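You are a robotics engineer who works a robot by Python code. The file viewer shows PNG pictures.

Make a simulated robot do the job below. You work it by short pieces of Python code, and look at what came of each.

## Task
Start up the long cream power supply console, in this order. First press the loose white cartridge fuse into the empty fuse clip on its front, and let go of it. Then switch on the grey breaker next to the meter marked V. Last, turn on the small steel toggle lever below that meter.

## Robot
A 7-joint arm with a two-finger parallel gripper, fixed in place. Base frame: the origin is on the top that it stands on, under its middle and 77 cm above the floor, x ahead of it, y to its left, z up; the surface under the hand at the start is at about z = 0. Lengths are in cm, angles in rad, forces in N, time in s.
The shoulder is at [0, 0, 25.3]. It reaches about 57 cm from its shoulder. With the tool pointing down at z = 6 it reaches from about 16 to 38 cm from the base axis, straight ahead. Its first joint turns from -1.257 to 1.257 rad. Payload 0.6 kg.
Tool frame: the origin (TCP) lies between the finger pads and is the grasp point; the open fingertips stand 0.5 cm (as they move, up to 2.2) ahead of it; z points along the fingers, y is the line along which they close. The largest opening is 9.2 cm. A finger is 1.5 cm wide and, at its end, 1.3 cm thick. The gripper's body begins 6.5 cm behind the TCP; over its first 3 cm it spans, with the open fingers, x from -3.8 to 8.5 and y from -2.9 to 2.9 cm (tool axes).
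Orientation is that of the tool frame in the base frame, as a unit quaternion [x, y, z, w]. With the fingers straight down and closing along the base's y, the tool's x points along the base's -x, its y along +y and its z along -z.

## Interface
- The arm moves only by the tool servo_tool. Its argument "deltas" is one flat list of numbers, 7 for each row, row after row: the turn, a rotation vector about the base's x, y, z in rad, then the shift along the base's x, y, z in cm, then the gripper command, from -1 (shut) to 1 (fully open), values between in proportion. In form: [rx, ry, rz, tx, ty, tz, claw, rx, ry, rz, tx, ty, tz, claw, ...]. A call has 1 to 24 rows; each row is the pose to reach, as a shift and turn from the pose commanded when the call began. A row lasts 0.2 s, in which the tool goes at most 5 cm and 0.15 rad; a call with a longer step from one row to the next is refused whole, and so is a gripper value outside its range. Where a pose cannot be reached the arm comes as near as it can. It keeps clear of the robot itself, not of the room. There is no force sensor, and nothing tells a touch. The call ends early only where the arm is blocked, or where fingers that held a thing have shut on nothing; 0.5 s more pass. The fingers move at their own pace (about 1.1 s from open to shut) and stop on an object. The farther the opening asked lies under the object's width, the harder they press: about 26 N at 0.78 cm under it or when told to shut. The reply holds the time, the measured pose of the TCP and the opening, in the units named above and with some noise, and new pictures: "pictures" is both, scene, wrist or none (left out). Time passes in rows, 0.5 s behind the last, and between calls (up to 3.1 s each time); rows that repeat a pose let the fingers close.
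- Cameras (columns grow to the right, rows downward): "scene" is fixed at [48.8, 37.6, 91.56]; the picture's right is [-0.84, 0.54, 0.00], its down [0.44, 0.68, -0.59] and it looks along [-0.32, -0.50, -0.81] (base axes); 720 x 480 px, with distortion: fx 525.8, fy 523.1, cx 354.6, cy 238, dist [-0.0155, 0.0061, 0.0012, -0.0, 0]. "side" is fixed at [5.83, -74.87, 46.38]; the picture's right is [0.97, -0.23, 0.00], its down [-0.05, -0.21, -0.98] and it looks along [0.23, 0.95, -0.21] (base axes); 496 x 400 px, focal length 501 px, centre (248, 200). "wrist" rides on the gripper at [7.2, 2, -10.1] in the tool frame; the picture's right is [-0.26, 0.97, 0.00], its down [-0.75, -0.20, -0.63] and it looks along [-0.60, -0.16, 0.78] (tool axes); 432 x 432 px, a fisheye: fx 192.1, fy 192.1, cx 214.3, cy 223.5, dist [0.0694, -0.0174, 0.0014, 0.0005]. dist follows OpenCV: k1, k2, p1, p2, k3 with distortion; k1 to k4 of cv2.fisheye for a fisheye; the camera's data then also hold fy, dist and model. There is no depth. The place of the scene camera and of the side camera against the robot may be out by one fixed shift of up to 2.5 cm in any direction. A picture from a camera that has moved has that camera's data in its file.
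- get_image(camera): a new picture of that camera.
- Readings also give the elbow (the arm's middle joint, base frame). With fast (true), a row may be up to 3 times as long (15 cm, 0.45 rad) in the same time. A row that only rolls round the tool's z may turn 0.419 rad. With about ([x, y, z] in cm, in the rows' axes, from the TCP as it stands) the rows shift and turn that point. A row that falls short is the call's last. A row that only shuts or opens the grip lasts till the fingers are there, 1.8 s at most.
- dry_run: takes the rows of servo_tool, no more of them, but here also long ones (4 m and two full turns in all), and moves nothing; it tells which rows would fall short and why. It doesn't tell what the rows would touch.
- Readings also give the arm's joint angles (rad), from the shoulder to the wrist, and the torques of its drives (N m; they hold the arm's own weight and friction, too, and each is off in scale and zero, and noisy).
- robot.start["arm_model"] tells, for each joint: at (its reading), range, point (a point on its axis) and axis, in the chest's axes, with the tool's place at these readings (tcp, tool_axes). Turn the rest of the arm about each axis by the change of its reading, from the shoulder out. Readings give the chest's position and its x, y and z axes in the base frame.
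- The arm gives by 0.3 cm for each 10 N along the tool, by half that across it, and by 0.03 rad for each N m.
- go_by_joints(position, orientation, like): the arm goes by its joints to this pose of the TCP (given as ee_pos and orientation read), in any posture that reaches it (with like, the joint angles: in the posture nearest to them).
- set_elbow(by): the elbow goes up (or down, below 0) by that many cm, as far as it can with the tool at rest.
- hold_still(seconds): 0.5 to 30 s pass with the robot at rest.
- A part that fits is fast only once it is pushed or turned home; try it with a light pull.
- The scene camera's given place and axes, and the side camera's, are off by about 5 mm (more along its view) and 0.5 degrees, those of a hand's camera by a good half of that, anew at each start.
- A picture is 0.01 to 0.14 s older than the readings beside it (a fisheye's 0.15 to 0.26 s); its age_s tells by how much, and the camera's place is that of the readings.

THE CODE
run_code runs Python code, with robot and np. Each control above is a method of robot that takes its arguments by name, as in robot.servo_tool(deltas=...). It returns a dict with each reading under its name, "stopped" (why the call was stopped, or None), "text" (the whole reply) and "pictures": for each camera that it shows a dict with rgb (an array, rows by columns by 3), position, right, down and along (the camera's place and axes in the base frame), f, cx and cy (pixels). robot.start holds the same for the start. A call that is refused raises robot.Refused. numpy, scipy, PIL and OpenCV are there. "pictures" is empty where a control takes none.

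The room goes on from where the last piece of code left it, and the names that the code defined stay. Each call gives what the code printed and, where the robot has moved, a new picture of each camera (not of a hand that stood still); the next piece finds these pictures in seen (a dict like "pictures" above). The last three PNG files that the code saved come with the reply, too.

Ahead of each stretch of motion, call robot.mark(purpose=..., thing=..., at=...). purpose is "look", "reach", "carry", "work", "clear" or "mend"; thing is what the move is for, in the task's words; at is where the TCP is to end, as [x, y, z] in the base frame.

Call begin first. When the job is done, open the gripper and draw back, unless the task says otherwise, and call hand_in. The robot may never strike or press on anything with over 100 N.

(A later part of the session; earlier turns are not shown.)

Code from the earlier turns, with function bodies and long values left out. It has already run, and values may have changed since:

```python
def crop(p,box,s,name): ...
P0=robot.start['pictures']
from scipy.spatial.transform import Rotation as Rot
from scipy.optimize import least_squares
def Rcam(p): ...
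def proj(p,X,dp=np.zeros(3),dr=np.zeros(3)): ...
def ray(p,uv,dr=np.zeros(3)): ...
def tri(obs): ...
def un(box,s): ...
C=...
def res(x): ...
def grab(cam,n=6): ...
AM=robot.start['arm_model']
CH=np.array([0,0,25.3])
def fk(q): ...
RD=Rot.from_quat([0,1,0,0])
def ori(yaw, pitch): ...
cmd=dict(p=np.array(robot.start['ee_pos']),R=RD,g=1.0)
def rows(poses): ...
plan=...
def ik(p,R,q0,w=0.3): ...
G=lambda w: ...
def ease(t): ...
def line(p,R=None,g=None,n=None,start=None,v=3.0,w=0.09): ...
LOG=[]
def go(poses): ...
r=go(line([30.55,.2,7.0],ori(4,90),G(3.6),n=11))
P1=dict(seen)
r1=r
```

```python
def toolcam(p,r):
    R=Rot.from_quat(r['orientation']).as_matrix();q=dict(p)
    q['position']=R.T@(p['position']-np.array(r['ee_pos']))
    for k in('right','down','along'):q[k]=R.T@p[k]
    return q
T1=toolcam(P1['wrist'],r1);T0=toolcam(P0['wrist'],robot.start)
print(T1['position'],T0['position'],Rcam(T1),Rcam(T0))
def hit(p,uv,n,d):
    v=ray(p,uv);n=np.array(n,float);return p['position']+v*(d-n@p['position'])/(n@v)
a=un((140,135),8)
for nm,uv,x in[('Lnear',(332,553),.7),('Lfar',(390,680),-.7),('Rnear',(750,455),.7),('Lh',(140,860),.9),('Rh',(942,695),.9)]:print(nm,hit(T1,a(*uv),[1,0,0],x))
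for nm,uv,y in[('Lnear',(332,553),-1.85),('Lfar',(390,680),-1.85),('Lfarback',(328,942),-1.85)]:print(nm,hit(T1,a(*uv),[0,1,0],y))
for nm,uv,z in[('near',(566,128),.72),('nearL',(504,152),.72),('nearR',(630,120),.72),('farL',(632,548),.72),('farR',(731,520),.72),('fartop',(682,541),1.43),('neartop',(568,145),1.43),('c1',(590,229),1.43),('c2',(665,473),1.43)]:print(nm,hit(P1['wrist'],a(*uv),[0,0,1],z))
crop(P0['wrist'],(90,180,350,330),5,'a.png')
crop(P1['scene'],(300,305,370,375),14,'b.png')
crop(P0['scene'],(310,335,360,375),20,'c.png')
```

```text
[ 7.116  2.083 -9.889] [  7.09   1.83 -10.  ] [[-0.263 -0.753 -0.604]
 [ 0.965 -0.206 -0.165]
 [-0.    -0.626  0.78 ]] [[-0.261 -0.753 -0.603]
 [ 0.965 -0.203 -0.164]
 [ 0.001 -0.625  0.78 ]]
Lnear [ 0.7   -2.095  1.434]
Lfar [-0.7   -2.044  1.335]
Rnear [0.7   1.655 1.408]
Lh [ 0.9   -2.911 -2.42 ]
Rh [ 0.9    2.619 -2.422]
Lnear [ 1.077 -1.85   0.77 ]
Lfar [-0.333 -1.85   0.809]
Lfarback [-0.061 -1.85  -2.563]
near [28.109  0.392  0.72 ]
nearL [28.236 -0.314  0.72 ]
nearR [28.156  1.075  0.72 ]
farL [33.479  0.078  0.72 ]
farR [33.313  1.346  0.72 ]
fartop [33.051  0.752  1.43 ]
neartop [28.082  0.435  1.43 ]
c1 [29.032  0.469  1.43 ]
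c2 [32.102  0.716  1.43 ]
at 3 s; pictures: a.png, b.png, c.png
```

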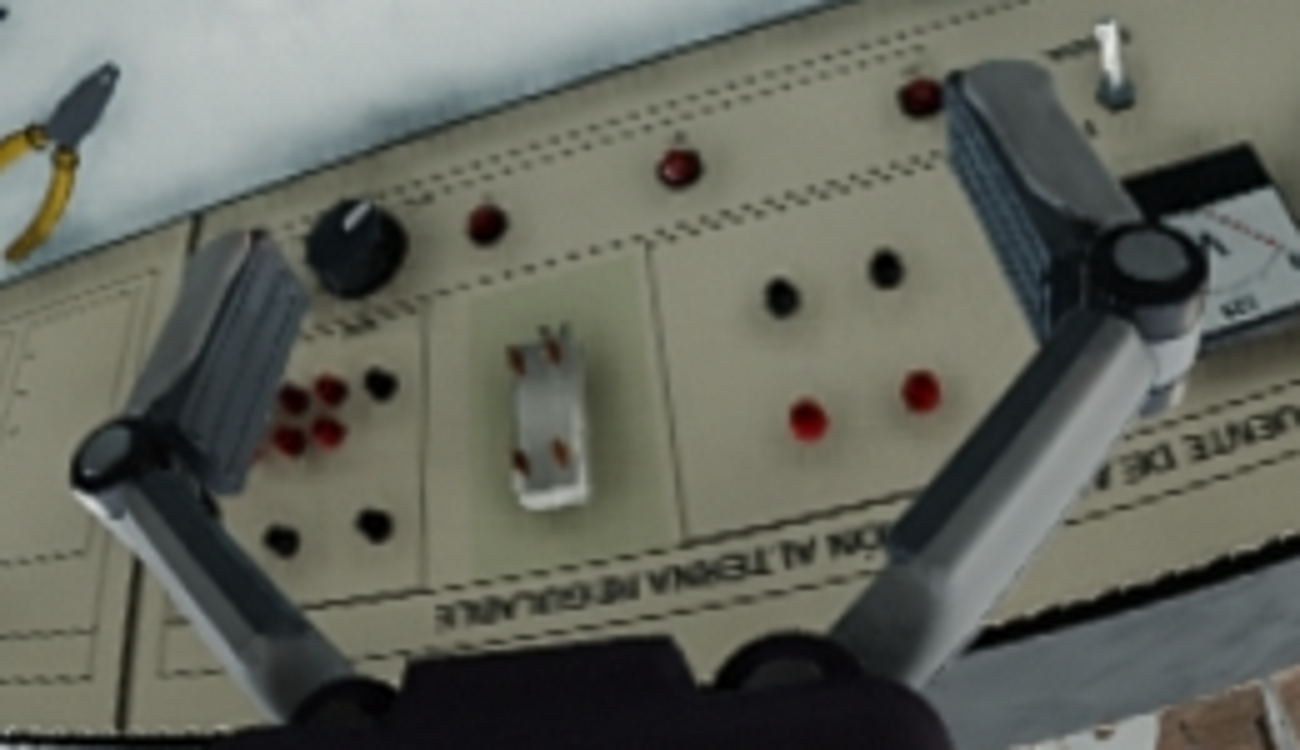

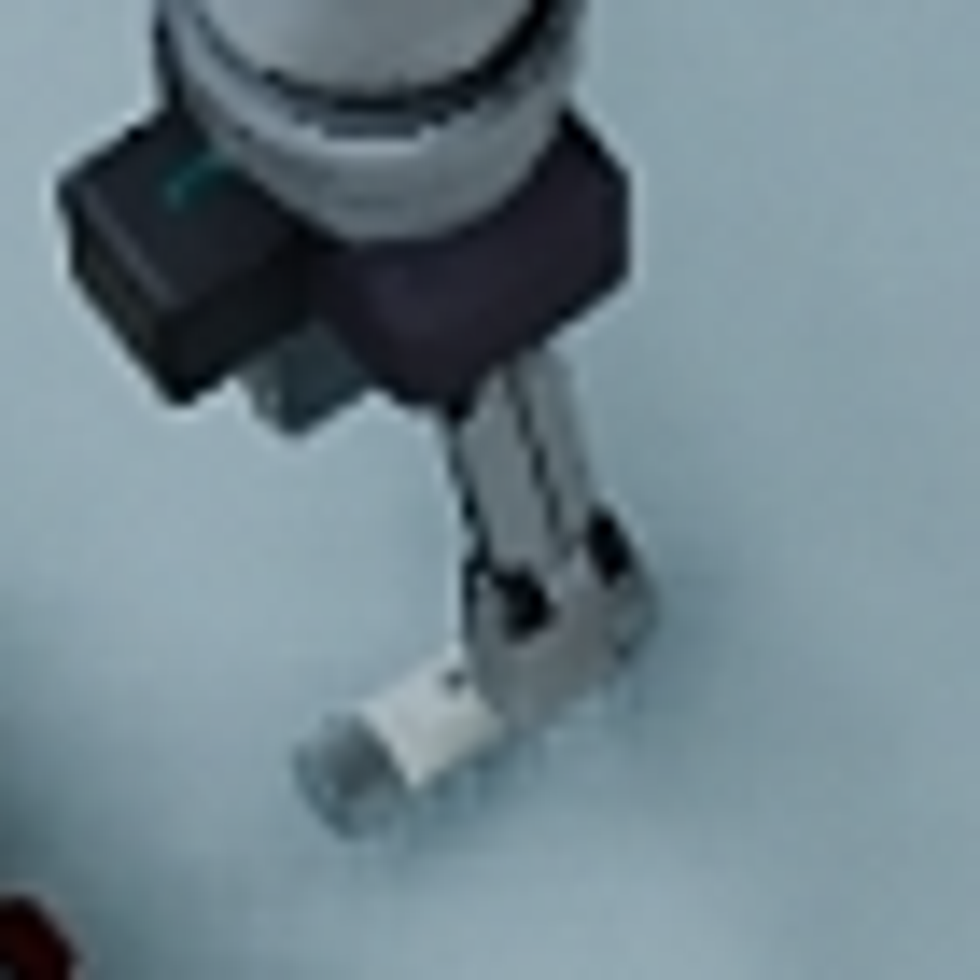

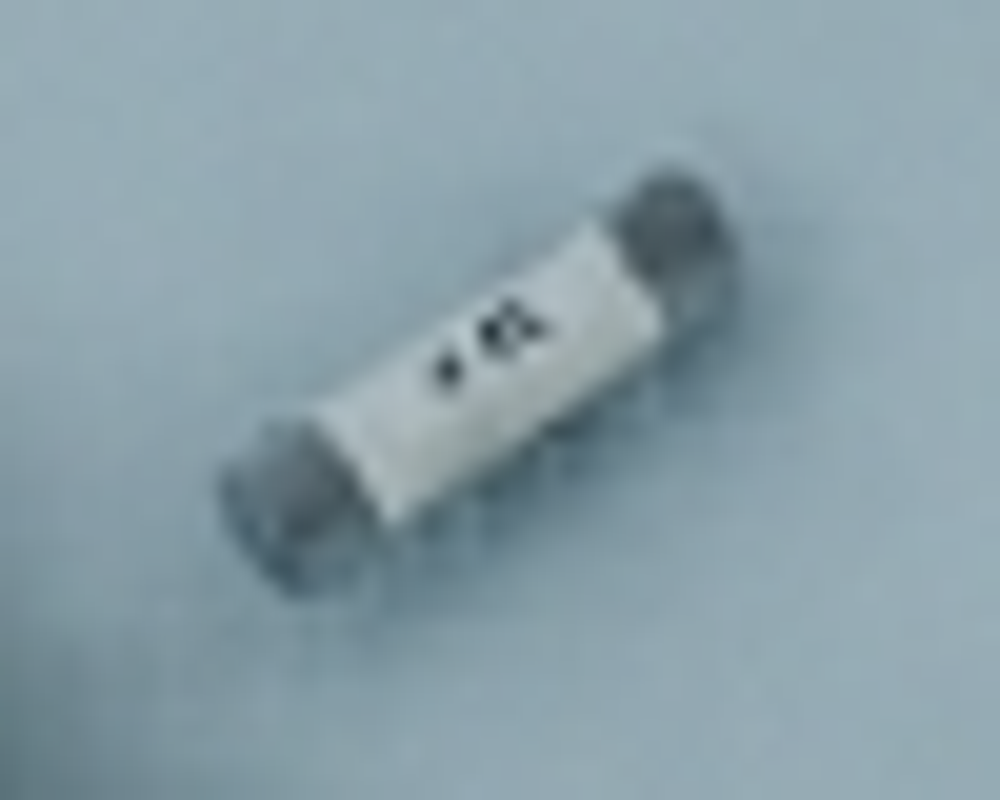

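```python
TC=dict(T1);TC['position']=np.array([7.2,2,-10.1])
Rm=Rot.from_matrix([Rcam(T0),Rcam(T1)]).mean().as_matrix();TC['right'],TC['down'],TC['along']=Rm.T
a=un((140,135),8);a0=un((90,180),5)
for nm,uv,x in[('Lnear',a(332,553),.72),('Lfar',a(390,680),-.72),('Rnear',a(750,455),.72),('Lh',a(140,860),.9),('Rh',a(942,695),.9),('0Lnear',a0(266,230),.72),('0Lfar',a0(311,294),-.72),('0Rnear',a0(944,76),.72),('0Rfar',a0(948,165),-.72),('0Lh',a0(105,453),.9),('0Rh',a0(1148,255),.9)]:print(nm,hit(TC,uv,[1,0,0],x))
for rr in(robot.start,r1): print(fk(rr['joint angles'])[0],rr['ee_pos'])
s1=un((255,280),12);s0=un((170,40),6);sc0=un((300,80),6);sc1=un((300,305),14);w1=un((0,170),3);f0=un((310,335),20)
OBS={k:{('w0' if n=='wrist' else n):uv for n,uv in o.items()} for k,o in C.items()}
OBS['fuse_near']['w1']=a(566,131);OBS['fuse_near']['scene']=f0(705,235);OBS['fuse_near']['side']=s1(213,930)
OBS['fuse_far']['w1']=a(680,528);OBS['fuse_far']['scene']=f0(262,535);OBS['fuse_far']['side']=s1(548,875)
OBS['togtip']['w1']=w1(1081,298);OBS['togbase']['w1']=w1(1064,378);OBS['lampT']['w1']=w1(290,411)
OBS['cornBL']['w1']=w1(1251,45);OBS['scrBL']['w1']=w1(1253,76);OBS['jawBL']['w1']=w1(304,634);OBS['jawBR']['w1']=w1(274,625)
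VIEWS={'w0':(P0['wrist'],robot.start),'w1':(P1['wrist'],r1)}
# fingertip obs: view, cam, x sign, y sign, uv
FO=[('w1','w',1,-1,a(332,553)),('w1','w',-1,-1,a(390,680)),('w1','w',1,1,a(750,455)),
('w0','w',1,-1,a0(266,230)),('w0','w',-1,-1,a0(311,294)),('w0','w',1,1,a0(944,76)),('w0','w',-1,1,a0(948,165)),
('w1','side',1,1,s1(308,598)),('w1','side',-1,1,s1(408,590)),('w0','side',1,1,s0(442,902)),('w0','side',-1,1,s0(497,902))]
def BA(verbose=True):
    vn=list(VIEWS);nm=list(OBS);nv=len(vn)
    def unpack(x):
        sh=x[:3];D={'scene':(sh+x[3:6],x[6:9]),'side':(sh+x[9:12],x[12:15])}
        cams={}
        for n in D:
            q=dict(P0[n]);q['position']=q['position']+D[n][0];q['right'],q['down'],q['along']=(Rot.from_rotvec(D[n][1]).as_matrix()@Rcam(q)).T;cams[n]=q
        tc=dict(TC);tc['position']=TC['position']+x[15:18];Rt=Rot.from_rotvec(x[18:21]).as_matrix()@Rm;tc['right'],tc['down'],tc['along']=Rt.T;cams['tool']=tc
        poses={};V=x[22:22+8*nv].reshape(nv,8)
        for i,v in enumerate(vn):
            p,rr=VIEWS[v];R=Rot.from_matrix([Rot.from_quat(rr['orientation']).as_matrix(),Rcam(p)@Rm.T]).mean()
            t=.5*(np.array(rr['ee_pos'])+p['position']-R.apply(TC['position']))+V[i,:3]
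            R=(Rot.from_rotvec(V[i,3:6])*R).as_matrix();poses[v]=(t,R,V[i,6],rr['opening']+V[i,7])
            q=dict(p);q['position']=t+R@tc['position'];q['right'],q['down'],q['along']=(R@Rt).T;cams[v]=q
        return cams,poses,V,x[22+8*nv:].reshape(-1,3)
    def res(x):
        cams,poses,V,X=unpack(x)
        r=[x[:3]/1.5,x[3:6]/.4,x[6:9]/.006,x[9:12]/.4,x[12:15]/.006,x[15:18]/.2,x[18:21]/.004,[(x[21]-.72)/.03],(V[:,:3]/.07).ravel(),(V[:,3:6]/.002).ravel(),V[:,7]/.08,(V[:,6]-1.5)/3,[(V[0,6]-.5)/.1]]
        for i,k in enumerate(nm):
            for n,uv in OBS[k].items(): r.append((proj(cams[n],X[i])[0]-uv)/.5)
            if k.startswith('fuse_'): r.append([(X[i,2]-.71)/.05])
        for v,cn,sx,sy,uv in FO:
            t,R,tz,op=poses[v];r.append((proj(cams[v if cn=='w' else cn],t+R@[sx*x[21],sy*op/2,tz])[0]-uv)/.5)
        return np.concatenate(r)
    cc={'scene':P0['scene'],'side':P0['side'],**{v:VIEWS[v][0] for v in vn}}
    x0=np.r_[np.zeros(21),.72,np.zeros(8*nv),np.concatenate([tri([(cc[n],uv) for n,uv in OBS[k].items()])[0] for k in nm])]
    s=least_squares(res,x0,loss='soft_l1',f_scale=2);cams,poses,V,X=unpack(s.x)
    if verbose:
        print(s.cost,s.x[:21].reshape(-1,3),s.x[21]);print(V)
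        for v in vn:print(v,poses[v][0])
        for k,x in zip(nm,X):print(k,x,np.round(max(np.abs(proj(cams[n],x)[0]-uv).max() for n,uv in OBS[k].items()),1))
    return cams,poses,dict(zip(nm,X))
cams,poses,X=BA()
```

```text
Lnear [ 0.72  -2.22   1.334]
Lfar [-0.72  -2.18   1.273]
Rnear [0.72  1.567 1.317]
Lh [ 0.9   -3.057 -2.535]
Rh [ 0.9    2.546 -2.526]
0Lnear [ 0.72  -4.85  -0.292]
0Lfar [-0.72  -4.939 -0.057]
0Rnear [ 0.72   4.256 -0.256]
0Rfar [-0.72   4.24  -0.156]
0Lh [ 0.9   -5.717 -4.165]
0Rh [ 0.9    5.199 -4.073]
[23.075 -5.478 30.956] [22.99, -5.43, 31.09]
[30.573  0.186  6.824] [30.56, 0.13, 6.93]
24.515436162947957 [[-0.3   -0.689 -0.656]
 [ 0.004 -0.082  0.084]
 [-0.005 -0.004  0.001]
 [-0.025  0.034 -0.131]
 [ 0.001 -0.001  0.002]
 [ 0.141  0.313  0.283]
 [-0.003  0.    -0.002]] 0.7157088615397975
[[ 0.038  0.041 -0.014 -0.     0.001  0.     0.298  0.098]
 [-0.037 -0.039  0.061  0.001 -0.    -0.001  1.847  0.073]]
w0 [23.083 -5.474 31.026]
w1 [30.562  0.135  6.885]
fuse_near [27.883  0.668  0.691] 0.5
fuse_far [32.991  0.996  0.708] 0.5
redL [41.784  0.379 19.833] 0.2
redR [42.148 -3.644 19.821] 0.2
blkL [40.503  0.252 14.947] 0.1
blkR [40.834 -3.798 14.972] 0.4
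lampR [38.196  3.504  7.736] 0.5
lampS [39.139 -6.984  7.707] 0.4
lampT [ 39.958 -15.964   7.672] 0.5
togtip [35.384 10.916  9.421] 0.6
togbase [38.307 11.105 10.132] 0.1
brkTipL [33.767 23.947 16.67 ] 0.3
brkTipR [34.163 19.054 16.702] 0.3
cornBL [34.9   27.257  0.105] 0.2
cornTL [42.483 28.103 28.012] 0.0
scrBL [35.079 25.256  2.059] 0.2
scrTL [41.637 25.98  26.352] 0.0
jawTL [ 41.465 -12.315  19.954] 0.3
jawTR [ 41.613 -13.886  19.971] 0.2
jawBL [ 40.375 -12.489  15.962] 0.5
jawBR [ 40.532 -14.013  15.952] 0.4
at 3 s; pictures: none, as the robot has not moved
```

```python
robot.mark(purpose='reach',thing='white cartridge fuse',at=[30.43,0.85,2.45])
r2=go(line([30.43,.85,2.45],ori(3.9,90),n=5))
```

```text
t: 4.2
ee_pos: [30.63, 0.81, 2.26]
orientation: [-0.033, 0.999, -0.001, -0.001]
opening: 3.75
joint angles: [0.021, 0.976, 0.096, 1.492, 0.106, 0.675, -0.096]
joint torques: [-0.11, -4.65, 0.38, -1.28, 0.02, -0.08, 0.06]
elbow: [16.94, -0.1, 34.24]
joints allow a turn about the tool's z of: [3.84, -3.84]
chest position: [0.12, -0.02, 25.23]
chest axes: [[1.0, 0.0, 0.0], [0.0, 1.0, 0.0], [0.0, 0.0, 1.0]]
stopped None err [ 0.2  -0.04 -0.19] [-0.002  0.002 -0.002]
at 4 s; pictures: scene, wrist, side
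```

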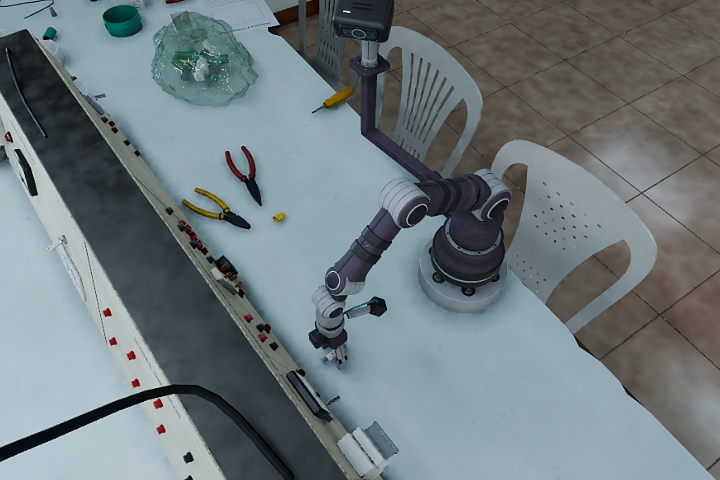

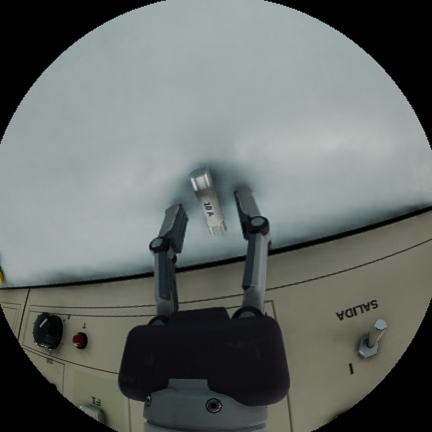

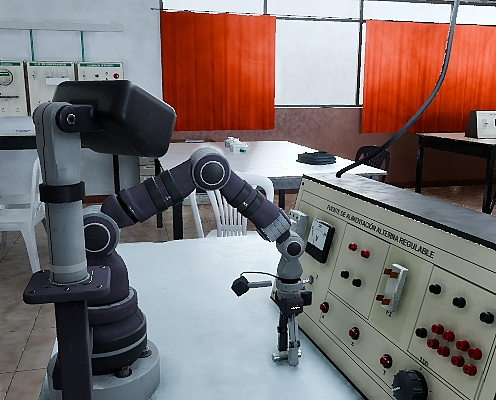

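```python
P2=dict(seen)
crop(P2['wrist'],(140,135,290,275),8,'a.png')
crop(P2['side'],(255,300,325,375),14,'b.png')
print(toolcam(P2['wrist'],r2)['position'])
```

```text
[  7.168   1.926 -10.269]
at 4 s; pictures: a.png, b.png
```

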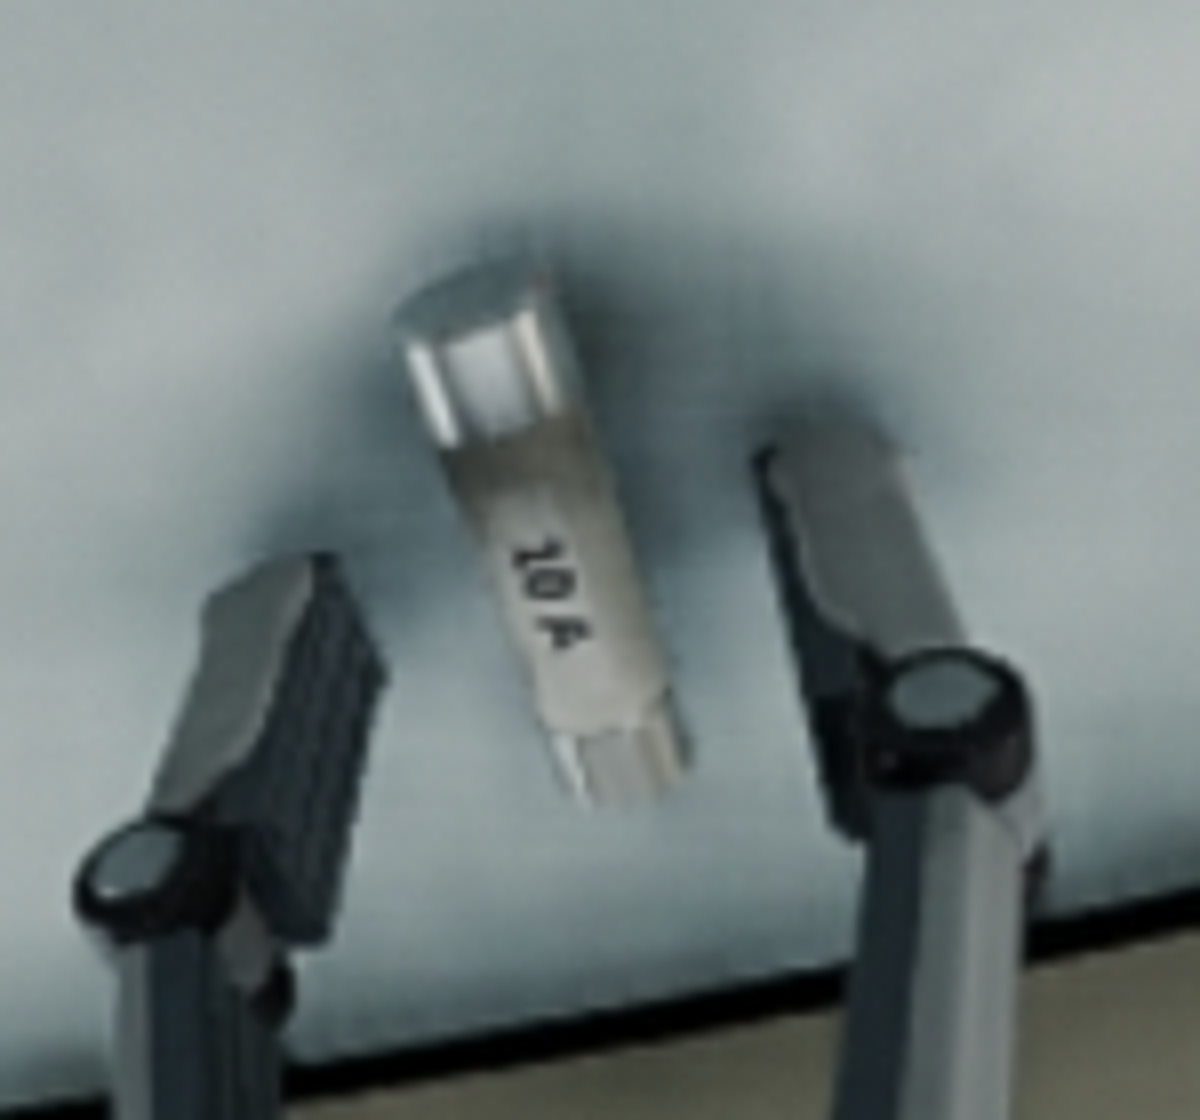

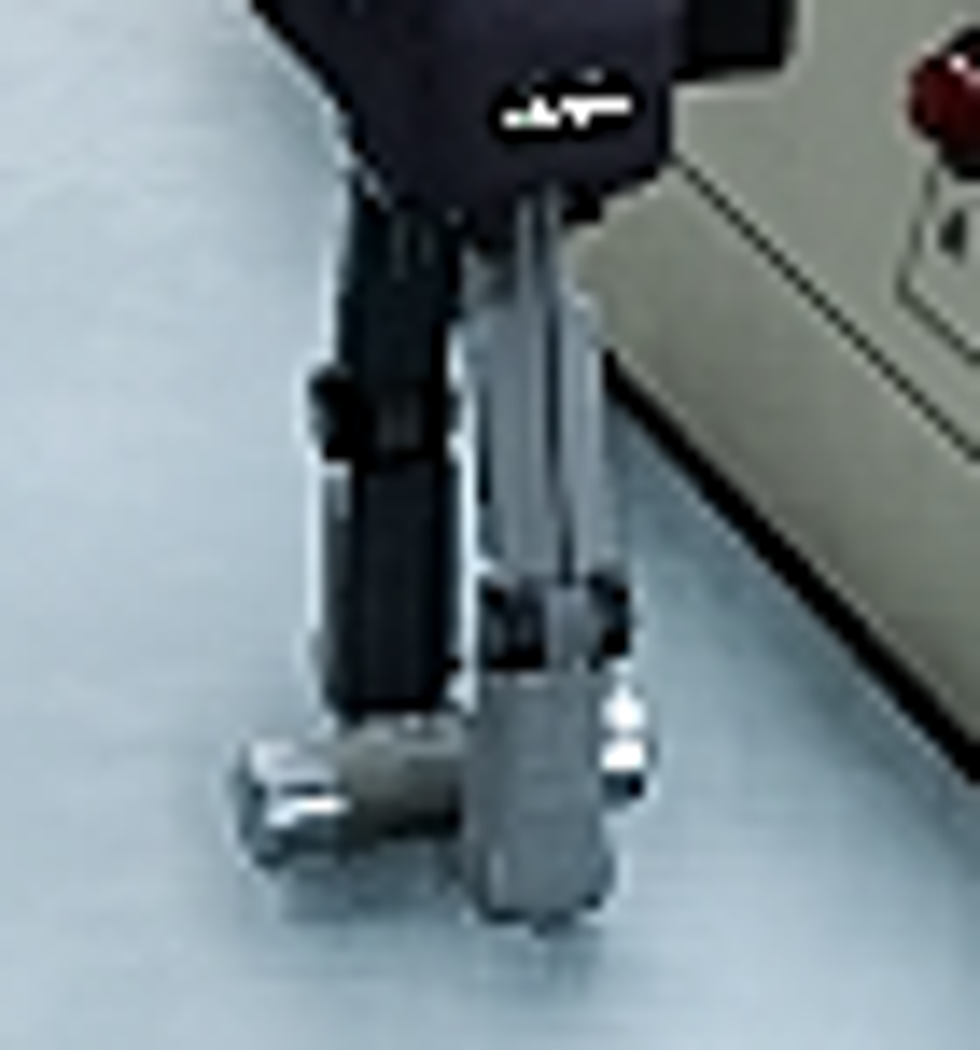

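```python
VIEWS['w2']=(P2['wrist'],r2)
OBS['fuse_near']['w2']=a(470,298);OBS['fuse_far']['w2']=a(630,780)
robot.mark(purpose='reach',thing='white cartridge fuse',at=[30.43,0.85,2.45])
r3=go([(cmd['p'],cmd['R'],-1.0)])
```

```text
t: 5.1
ee_pos: [30.63, 0.82, 2.25]
orientation: [-0.033, 0.999, -0.001, -0.002]
opening: 1.37
joint angles: [0.021, 0.976, 0.096, 1.492, 0.106, 0.675, -0.096]
joint torques: [0.13, -5.05, 0.22, -1.54, -0.05, -0.02, 0.02]
elbow: [16.94, -0.1, 34.24]
joints allow a turn about the tool's z of: [3.84, -3.84]
chest position: [0.12, -0.02, 25.23]
chest axes: [[1.0, 0.0, 0.0], [0.0, 1.0, 0.0], [0.0, 0.0, 1.0]]
stopped None err [ 0.2  -0.03 -0.2 ] [-0.002  0.004 -0.002]
at 5 s; pictures: scene, wrist, side
```

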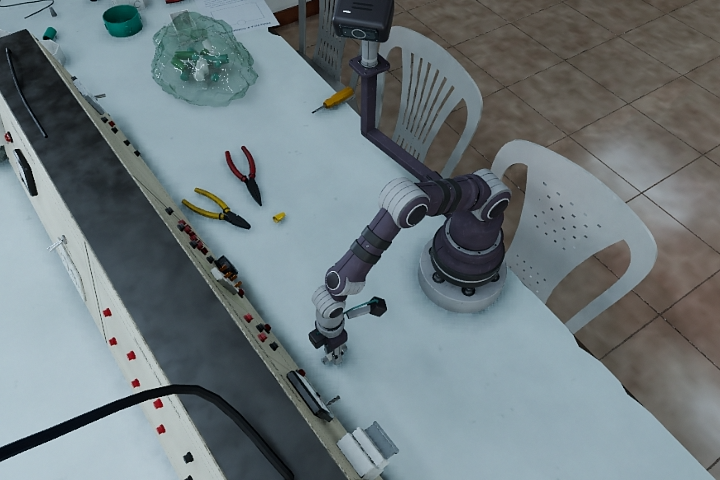

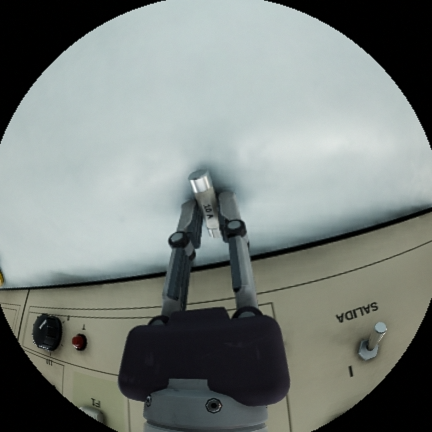

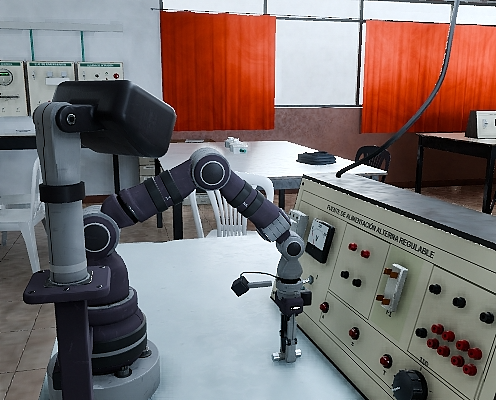

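```python
P3=dict(seen)
crop(P3['wrist'],(140,135,290,275),8,'a.png')
crop(P3['side'],(255,300,325,375),14,'b.png')
crop(P3['side'],(365,255,420,325),15,'c.png')
cams,poses,X=BA()
```

```text
25.732005274517277 [[-0.295 -0.676 -0.709]
 [-0.002 -0.108  0.06 ]
 [-0.005 -0.004  0.001]
 [-0.018  0.06  -0.11 ]
 [ 0.001 -0.     0.002]
 [ 0.13   0.311  0.315]
 [-0.003  0.001 -0.002]] 0.7151452530764708
[[ 0.034  0.038 -0.01  -0.     0.001  0.     0.324  0.091]
 [-0.058 -0.046  0.079  0.001 -0.001 -0.001  1.874  0.07 ]
 [ 0.022  0.009 -0.024 -0.     0.     0.     1.5   -0.   ]]
w0 [23.078 -5.477 31.029]
w1 [30.541  0.127  6.903]
w2 [30.668  0.779  2.32 ]
fuse_near [27.84   0.66   0.683] 0.6
fuse_far [32.985  0.984  0.719] 0.5
redL [41.762  0.372 19.809] 0.2
redR [42.126 -3.648 19.797] 0.2
blkL [40.48   0.245 14.927] 0.1
blkR [40.81  -3.803 14.952] 0.4
lampR [38.172  3.494  7.723] 0.5
lampS [39.114 -6.987  7.693] 0.4
lampT [ 39.933 -15.961   7.658] 0.5
togtip [35.363 10.901  9.406] 0.6
togbase [38.283 11.089 10.116] 0.1
brkTipL [33.749 23.926 16.651] 0.3
brkTipR [34.146 19.036 16.683] 0.3
cornBL [34.873 27.227  0.101] 0.2
cornTL [42.459 28.068 27.985] 0.0
scrBL [35.053 25.228  2.052] 0.2
scrTL [41.613 25.947 26.327] 0.0
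jawTL [ 41.443 -12.314  19.93 ] 0.2
jawTR [ 41.592 -13.884  19.948] 0.2
jawBL [ 40.353 -12.488  15.941] 0.5
jawBR [ 40.51  -14.012  15.931] 0.4
at 5 s; pictures: a.png, b.png, c.png
```

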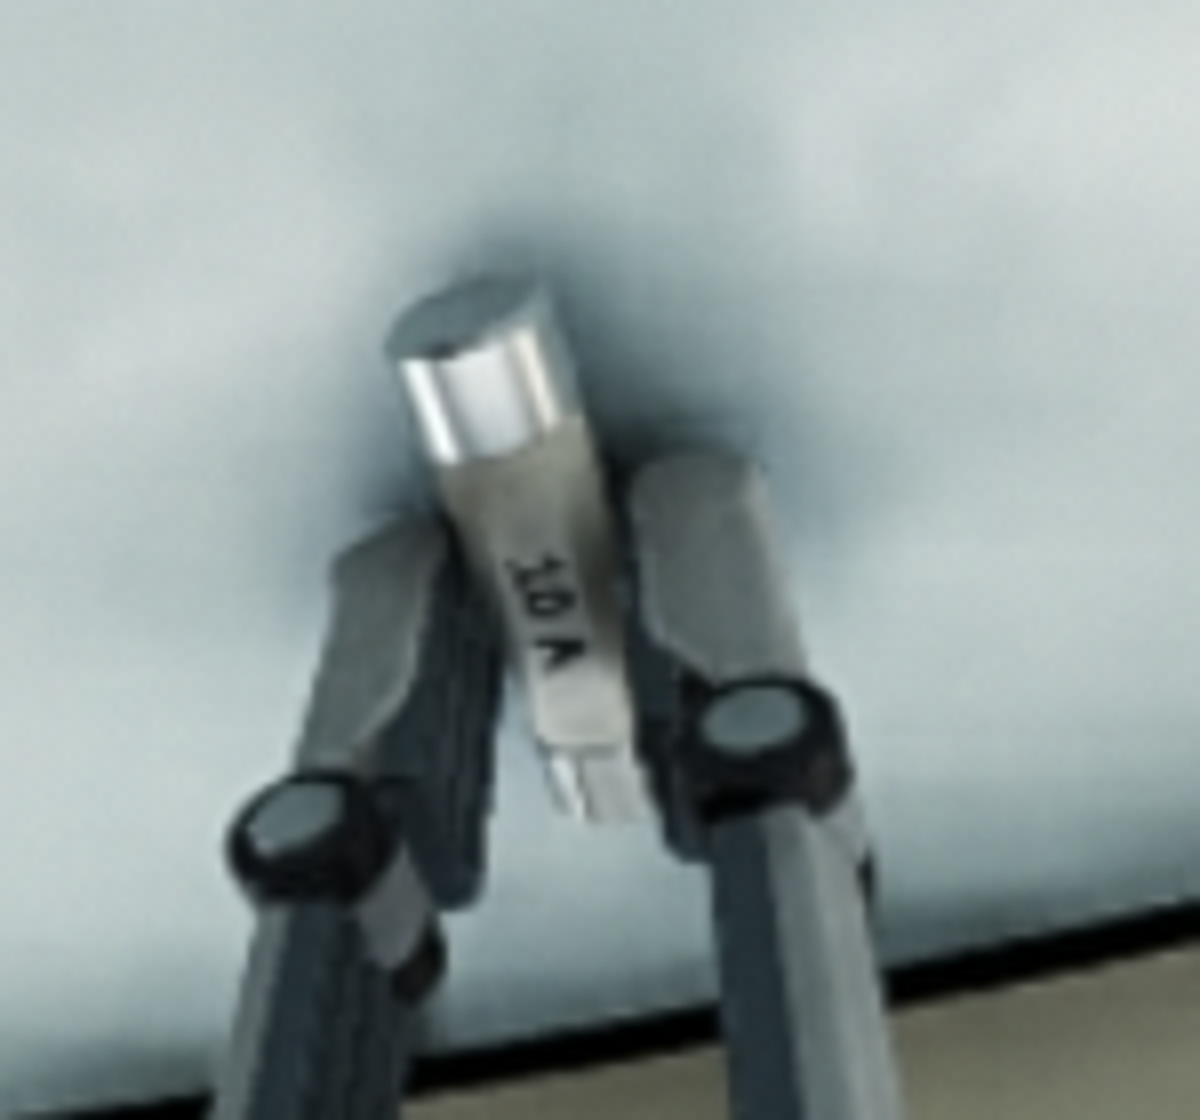

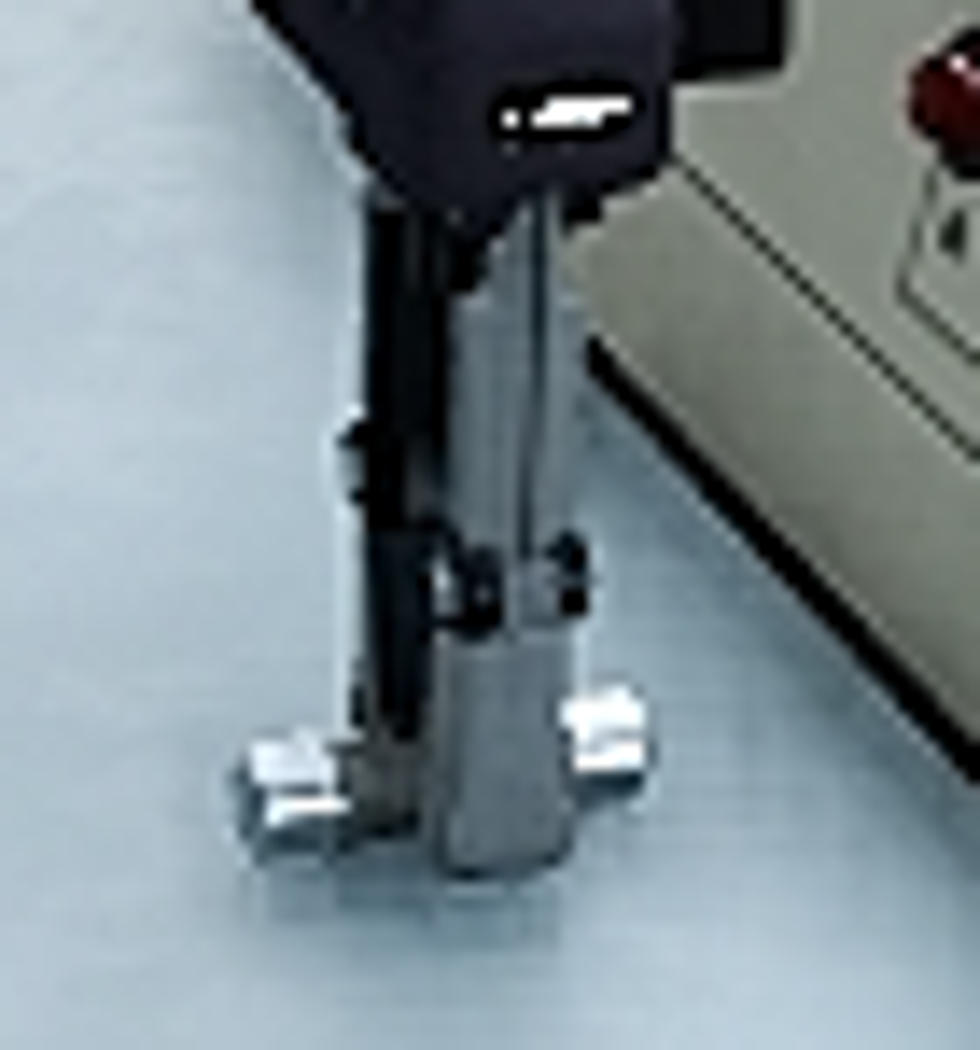

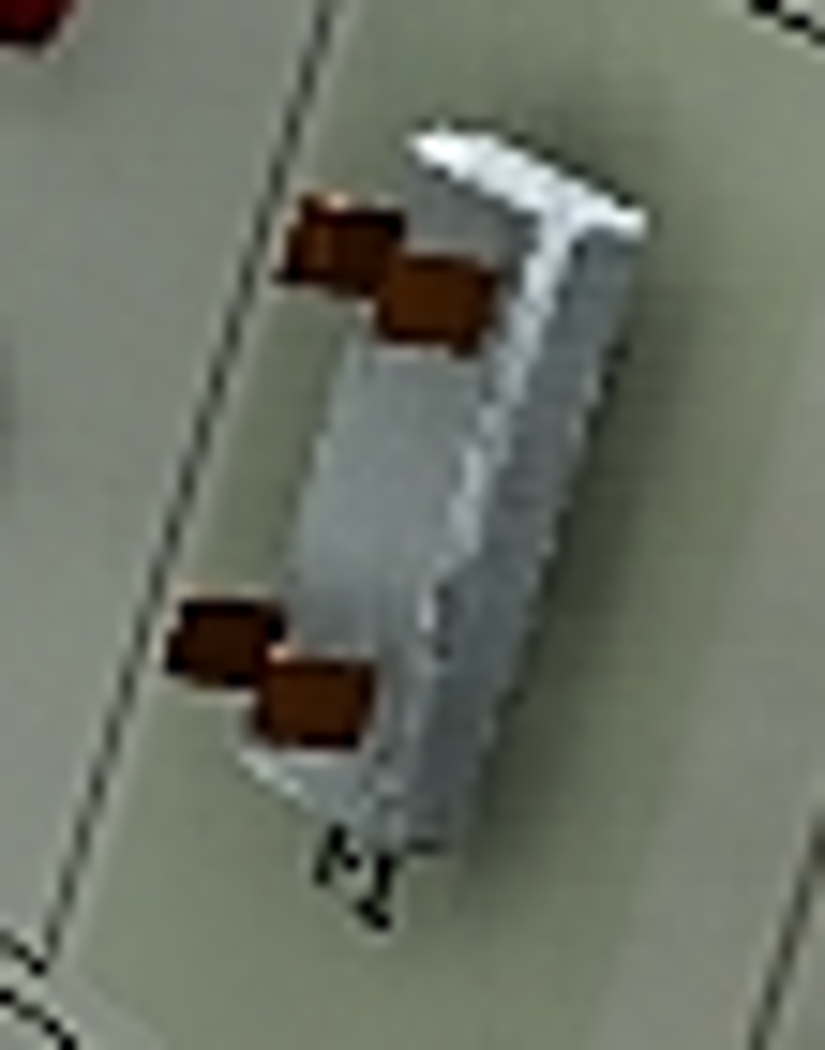

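```python
def bez(pts,R,g=None,n=16,rs=(0,1),gs=(0,1),start=None):
    p0,R0,g0=start or (cmd['p'],cmd['R'],cmd['g']);g=g0 if g is None else g
    pts=[p0]+[np.array(p,float) for p in pts];rv=(R*R0.inv()).as_rotvec();out=[]
    for t in np.arange(1,n+1)/n:
        s=ease(t);q=pts
        while len(q)>1:q=[u*(1-s)+v*s for u,v in zip(q[:-1],q[1:])]
        sr=ease(np.clip((t-rs[0])/(rs[1]-rs[0]),0,1));sg=np.clip((t-gs[0])/(gs[1]-gs[0]),0,1)
        out.append((q[0],Rot.from_rotvec(rv*sr)*R0,g0+(g-g0)*sg))
    return out
def steps(ps):
    q=[(cmd['p'],cmd['R'],0)]+ps
    return max(np.linalg.norm(u[0]-v[0]) for u,v in zip(q,q[1:])),max((u[1]*v[1].inv()).magnitude() for u,v in zip(q,q[1:]))
RP=ori(5.15,15.2)
clip=np.mean([X[k] for k in X if k.startswith('jaw')],0)
pre=clip-RP.apply([.15,0,1.6+3.2]);print(clip,pre)
path=bez([cmd['p']+[0,0,11],pre-RP.apply([0,0,4])],RP,n=18,rs=(.08,1)) if False else bez([cmd['p']+[0,0,11],pre-RP.apply([0,0,4]),pre],RP,n=18,rs=(.08,1))
print(steps(path))
d=robot.dry_run(deltas=rows(path));print(d['text'])
if 'row' not in str(d.get('would fall short','')) or 'no row' in d['text']:
    robot.mark(purpose='carry',thing='white cartridge fuse',at=list(map(float,pre)))
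    r4=go(path)
```

```text
[ 40.974 -13.174  17.938] [ 36.4   -13.587  19.341]
(np.float64(2.4780191113129404), 0.11803923068540116)
every row is in reach
t: 9.3
ee_pos: [36.49, -13.55, 19.09]
orientation: [-0.035, 0.794, 0.027, 0.606]
opening: 1.37
joint angles: [0.815, 0.723, -0.042, 1.95, -1.025, -0.412, -0.885]
joint torques: [0.42, -4.13, 0.37, -1.84, -0.96, -0.39, 0.01]
elbow: [9.72, -10.59, 37.86]
joints allow a turn about the tool's z of: [4.014, -2.094]
chest position: [0.12, -0.02, 25.23]
chest axes: [[1.0, 0.0, 0.0], [0.0, 1.0, 0.0], [0.0, 0.0, 1.0]]
stopped None err [ 0.09   0.037 -0.251] [ 0.     0.002 -0.001]
at 9 s; pictures: scene, wrist, side
```

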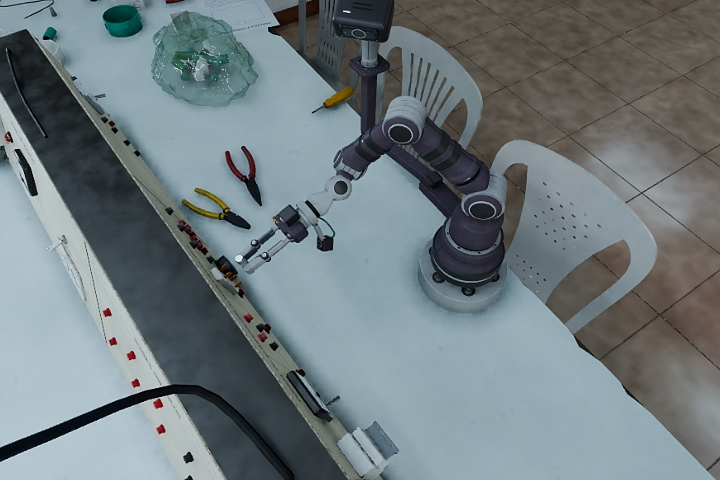

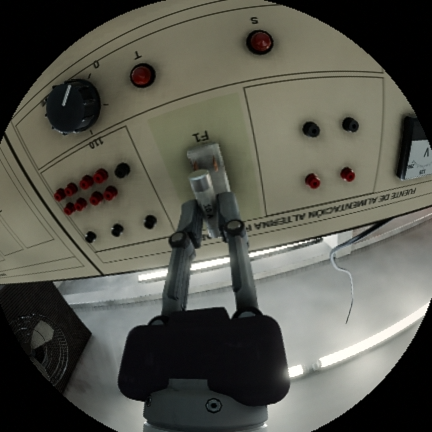

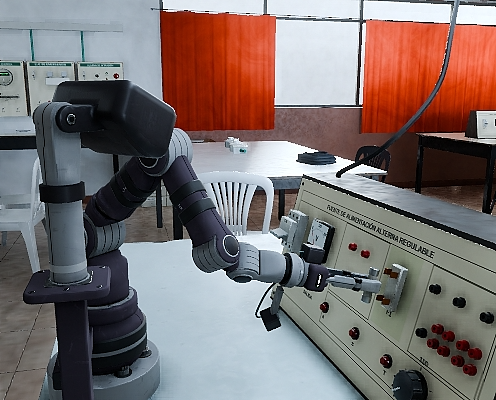

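```python
P4=dict(seen)
def bright(p,g=1.0,gam=0.7): return (np.clip(p['rgb']/255.*g,0,1)**gam*255).astype(np.uint8)
crop(bright(P4['wrist'],1.3),(165,125,255,245),10,'a.png')
crop(bright(P4['side']),(345,255,420,325),14,'b.png')
crop(bright(P4['scene']),(205,240,275,305),14,'c.png')
```

```text
at 9 s; pictures: a.png, b.png, c.png
```

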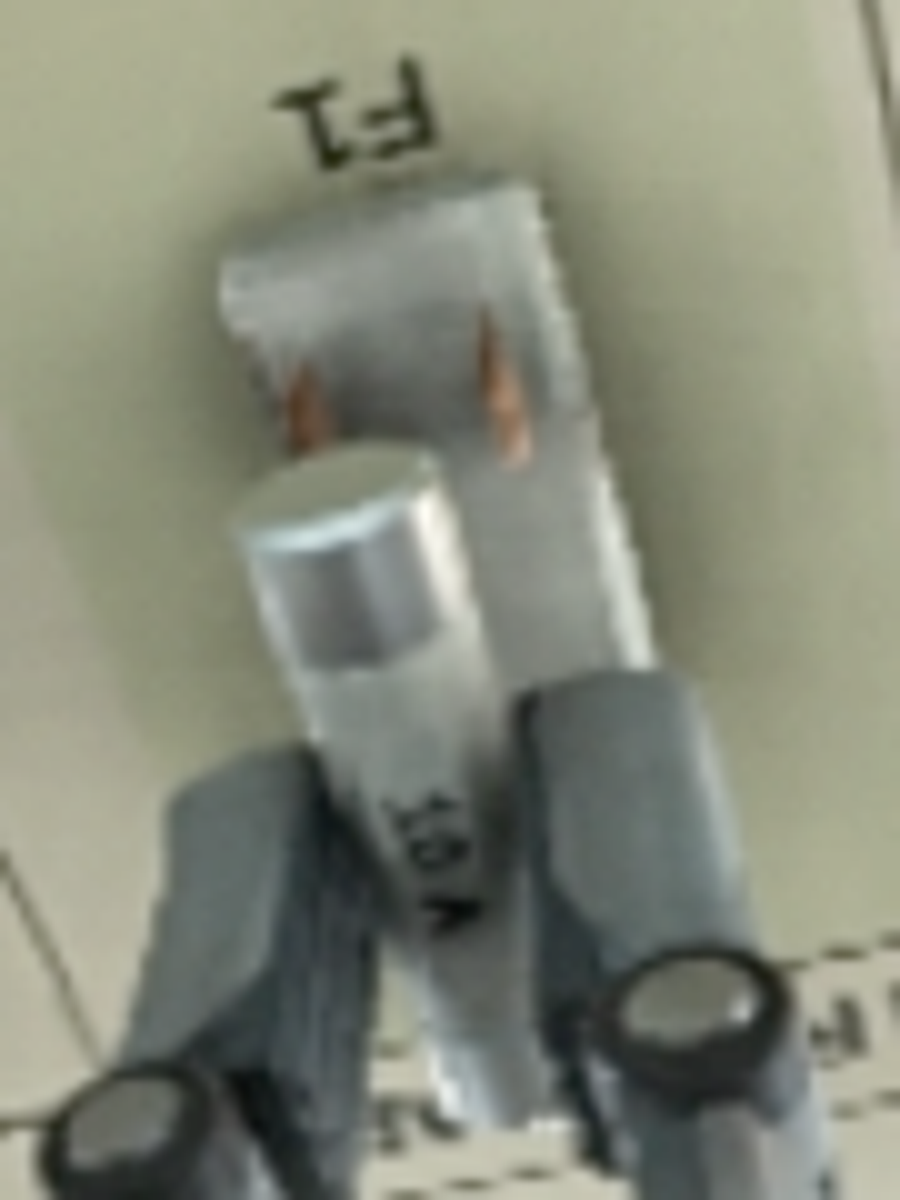

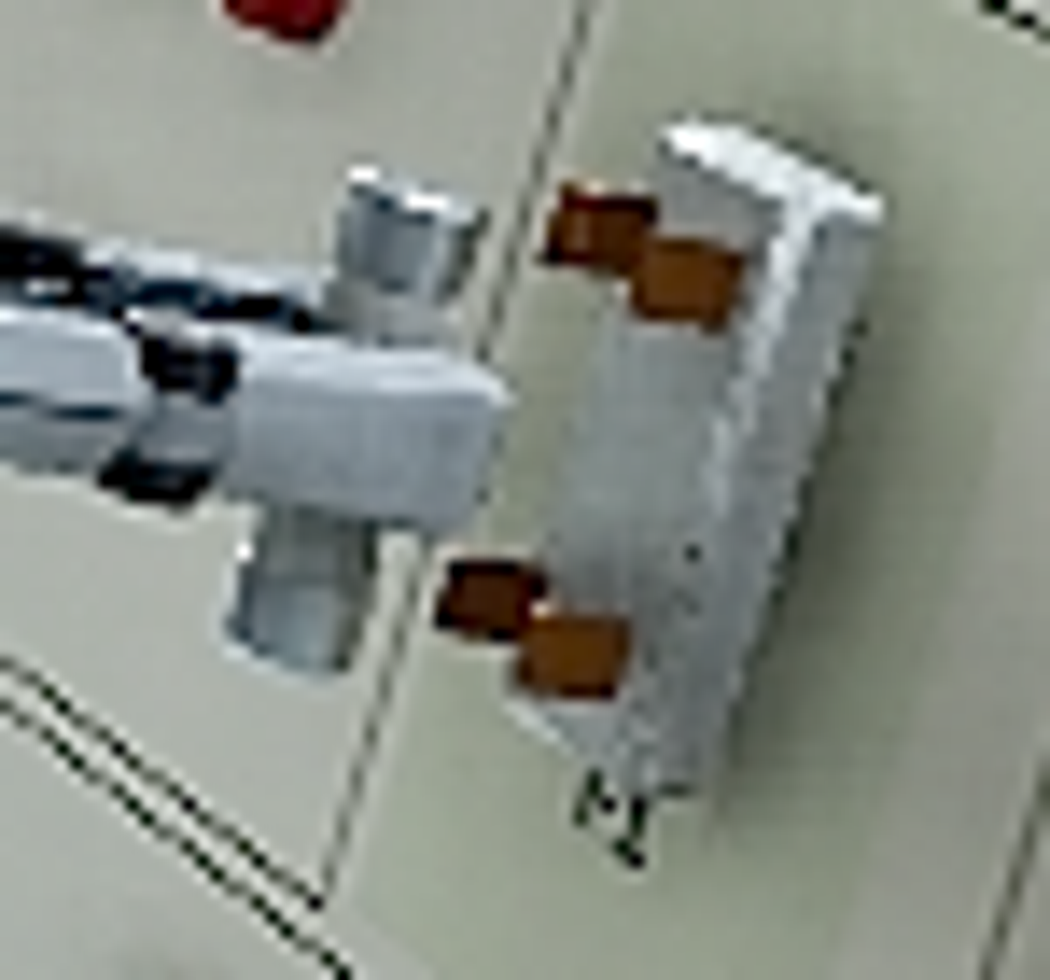

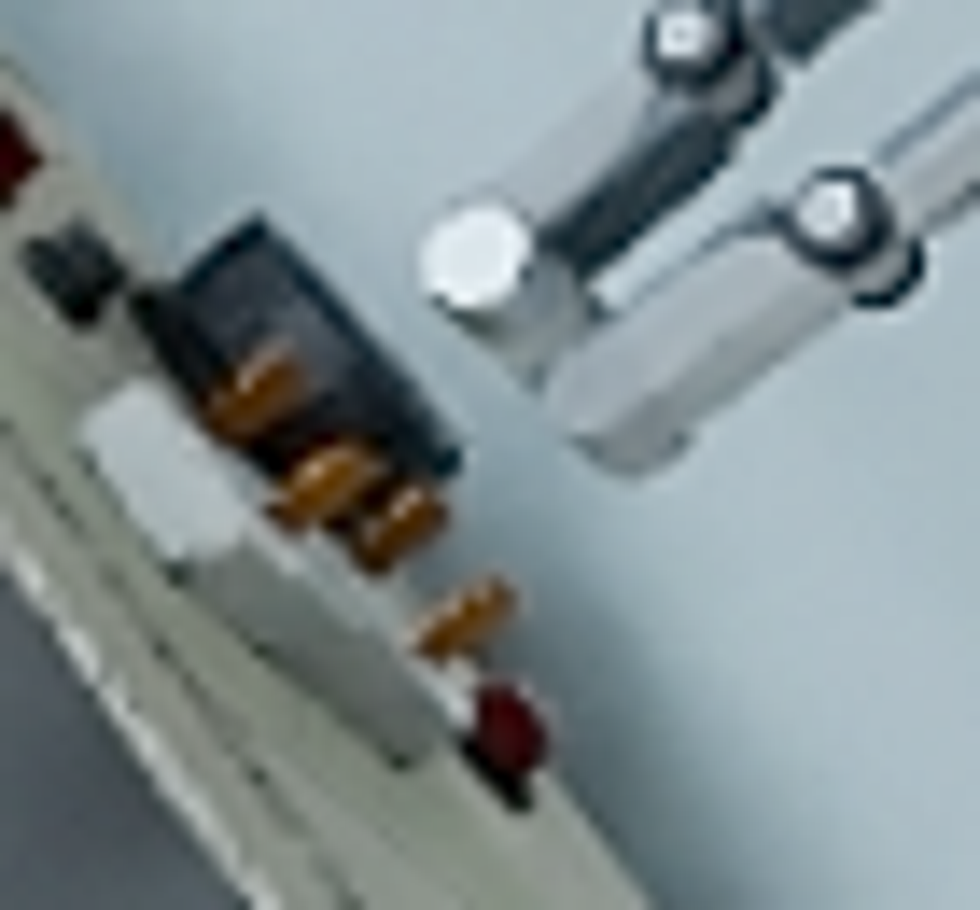

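```python
w4=un((165,125),10);s4=un((345,255),14);c4=un((205,240),14)
VIEWS['w4']=(P4['wrist'],r4)
OBS['jawBL'].update(w4=w4(503,388),side=s4(490,600),scene=c4(465,618))
OBS['jawBR'].update(side=s4(573,656),scene=c4(400,526))
OBS['jawTL'].update(side=s4(602,231),scene=c4(322,484))
OBS['jawTR'].update(side=s4(688,283),scene=c4(256,395))
OBS['heldtop']=dict(side=s4(418,198),scene=c4(476,256))
OBS['heldbot']=dict(side=s4(290,648),w4=w4(338,494))
crop(bright(P4['wrist']),(110,10,432,210),4,'a.png')
cams,poses,X=BA()
t,R,_,_=poses['w4']
for k in X:
    if k[:3] in('jaw','hel'):print(k,R.T@(X[k]-t))
tc=cams['tool']
for nm,uv,z in[('jawBL root',w4(486,305),5.5),('jawBR root',w4(303,362),5.5),('jawBL tip',w4(517,470),4.2),('held',w4(338,494),1.55)]:print(nm,hit(tc,uv,[0,0,1],z))
```

```text
27.333193894529952 [[-0.286 -0.622 -0.758]
 [-0.048 -0.121  0.007]
 [-0.006 -0.004  0.002]
 [ 0.028  0.077 -0.059]
 [ 0.001 -0.001  0.003]
 [ 0.132  0.311  0.315]
 [-0.003  0.001 -0.002]] 0.7153364186417145
[[ 0.032  0.055 -0.015  0.     0.     0.     0.329  0.094]
 [-0.059 -0.028  0.089  0.001 -0.    -0.     1.876  0.071]
 [ 0.022  0.021 -0.025  0.     0.     0.     1.5   -0.   ]
 [ 0.002 -0.045 -0.014 -0.     0.    -0.     1.5   -0.   ]]
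w0 [23.077 -5.459 31.024]
w1 [30.54   0.145  6.914]
w2 [30.669  0.791  2.319]
w4 [ 36.485 -13.691  19.171]
fuse_near [27.837  0.672  0.686] 0.6
fuse_far [32.979  1.     0.723] 0.5
redL [41.745  0.408 19.808] 0.2
redR [42.111 -3.61  19.798] 0.2
blkL [40.465  0.277 14.929] 0.1
blkR [40.797 -3.768 14.956] 0.4
lampR [38.157  3.52   7.728] 0.5
lampS [39.104 -6.954  7.704] 0.4
lampT [ 39.93  -15.922   7.679] 0.6
togtip [35.347 10.922  9.411] 0.6
togbase [38.262 11.11  10.121] 0.1
brkTipL [33.727 23.939 16.642] 0.3
brkTipR [34.126 19.054 16.675] 0.3
cornBL [34.847 27.244  0.093] 0.2
cornTL [42.423 28.094 27.974] 0.0
scrBL [35.028 25.246  2.046] 0.2
scrTL [41.581 25.974 26.316] 0.0
jawTL [ 41.433 -12.328  19.933] 0.2
jawTR [ 41.583 -13.859  19.944] 0.2
jawBL [ 40.334 -12.413  15.975] 0.5
jawBR [ 40.495 -13.961  15.948] 0.4
heldtop [ 38.708 -13.504  20.957] 0.2
heldbot [ 37.484 -13.593  16.15 ] 0.3
jawTL [-2.071  0.923  4.667]
jawTR [-2.086 -0.615  4.679]
jawBL [2.038 0.933 4.652]
jawBR [ 2.057 -0.623  4.683]
heldtop [-2.313 -0.008  1.679]
heldbot [2.647 0.008 1.768]
jawBL root [2.446 0.929 5.5  ]
jawBR root [ 2.376 -0.661  5.5  ]
jawBL tip [1.497 0.925 4.2  ]
held [2.745 0.048 1.55 ]
at 9 s; pictures: a.png
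```

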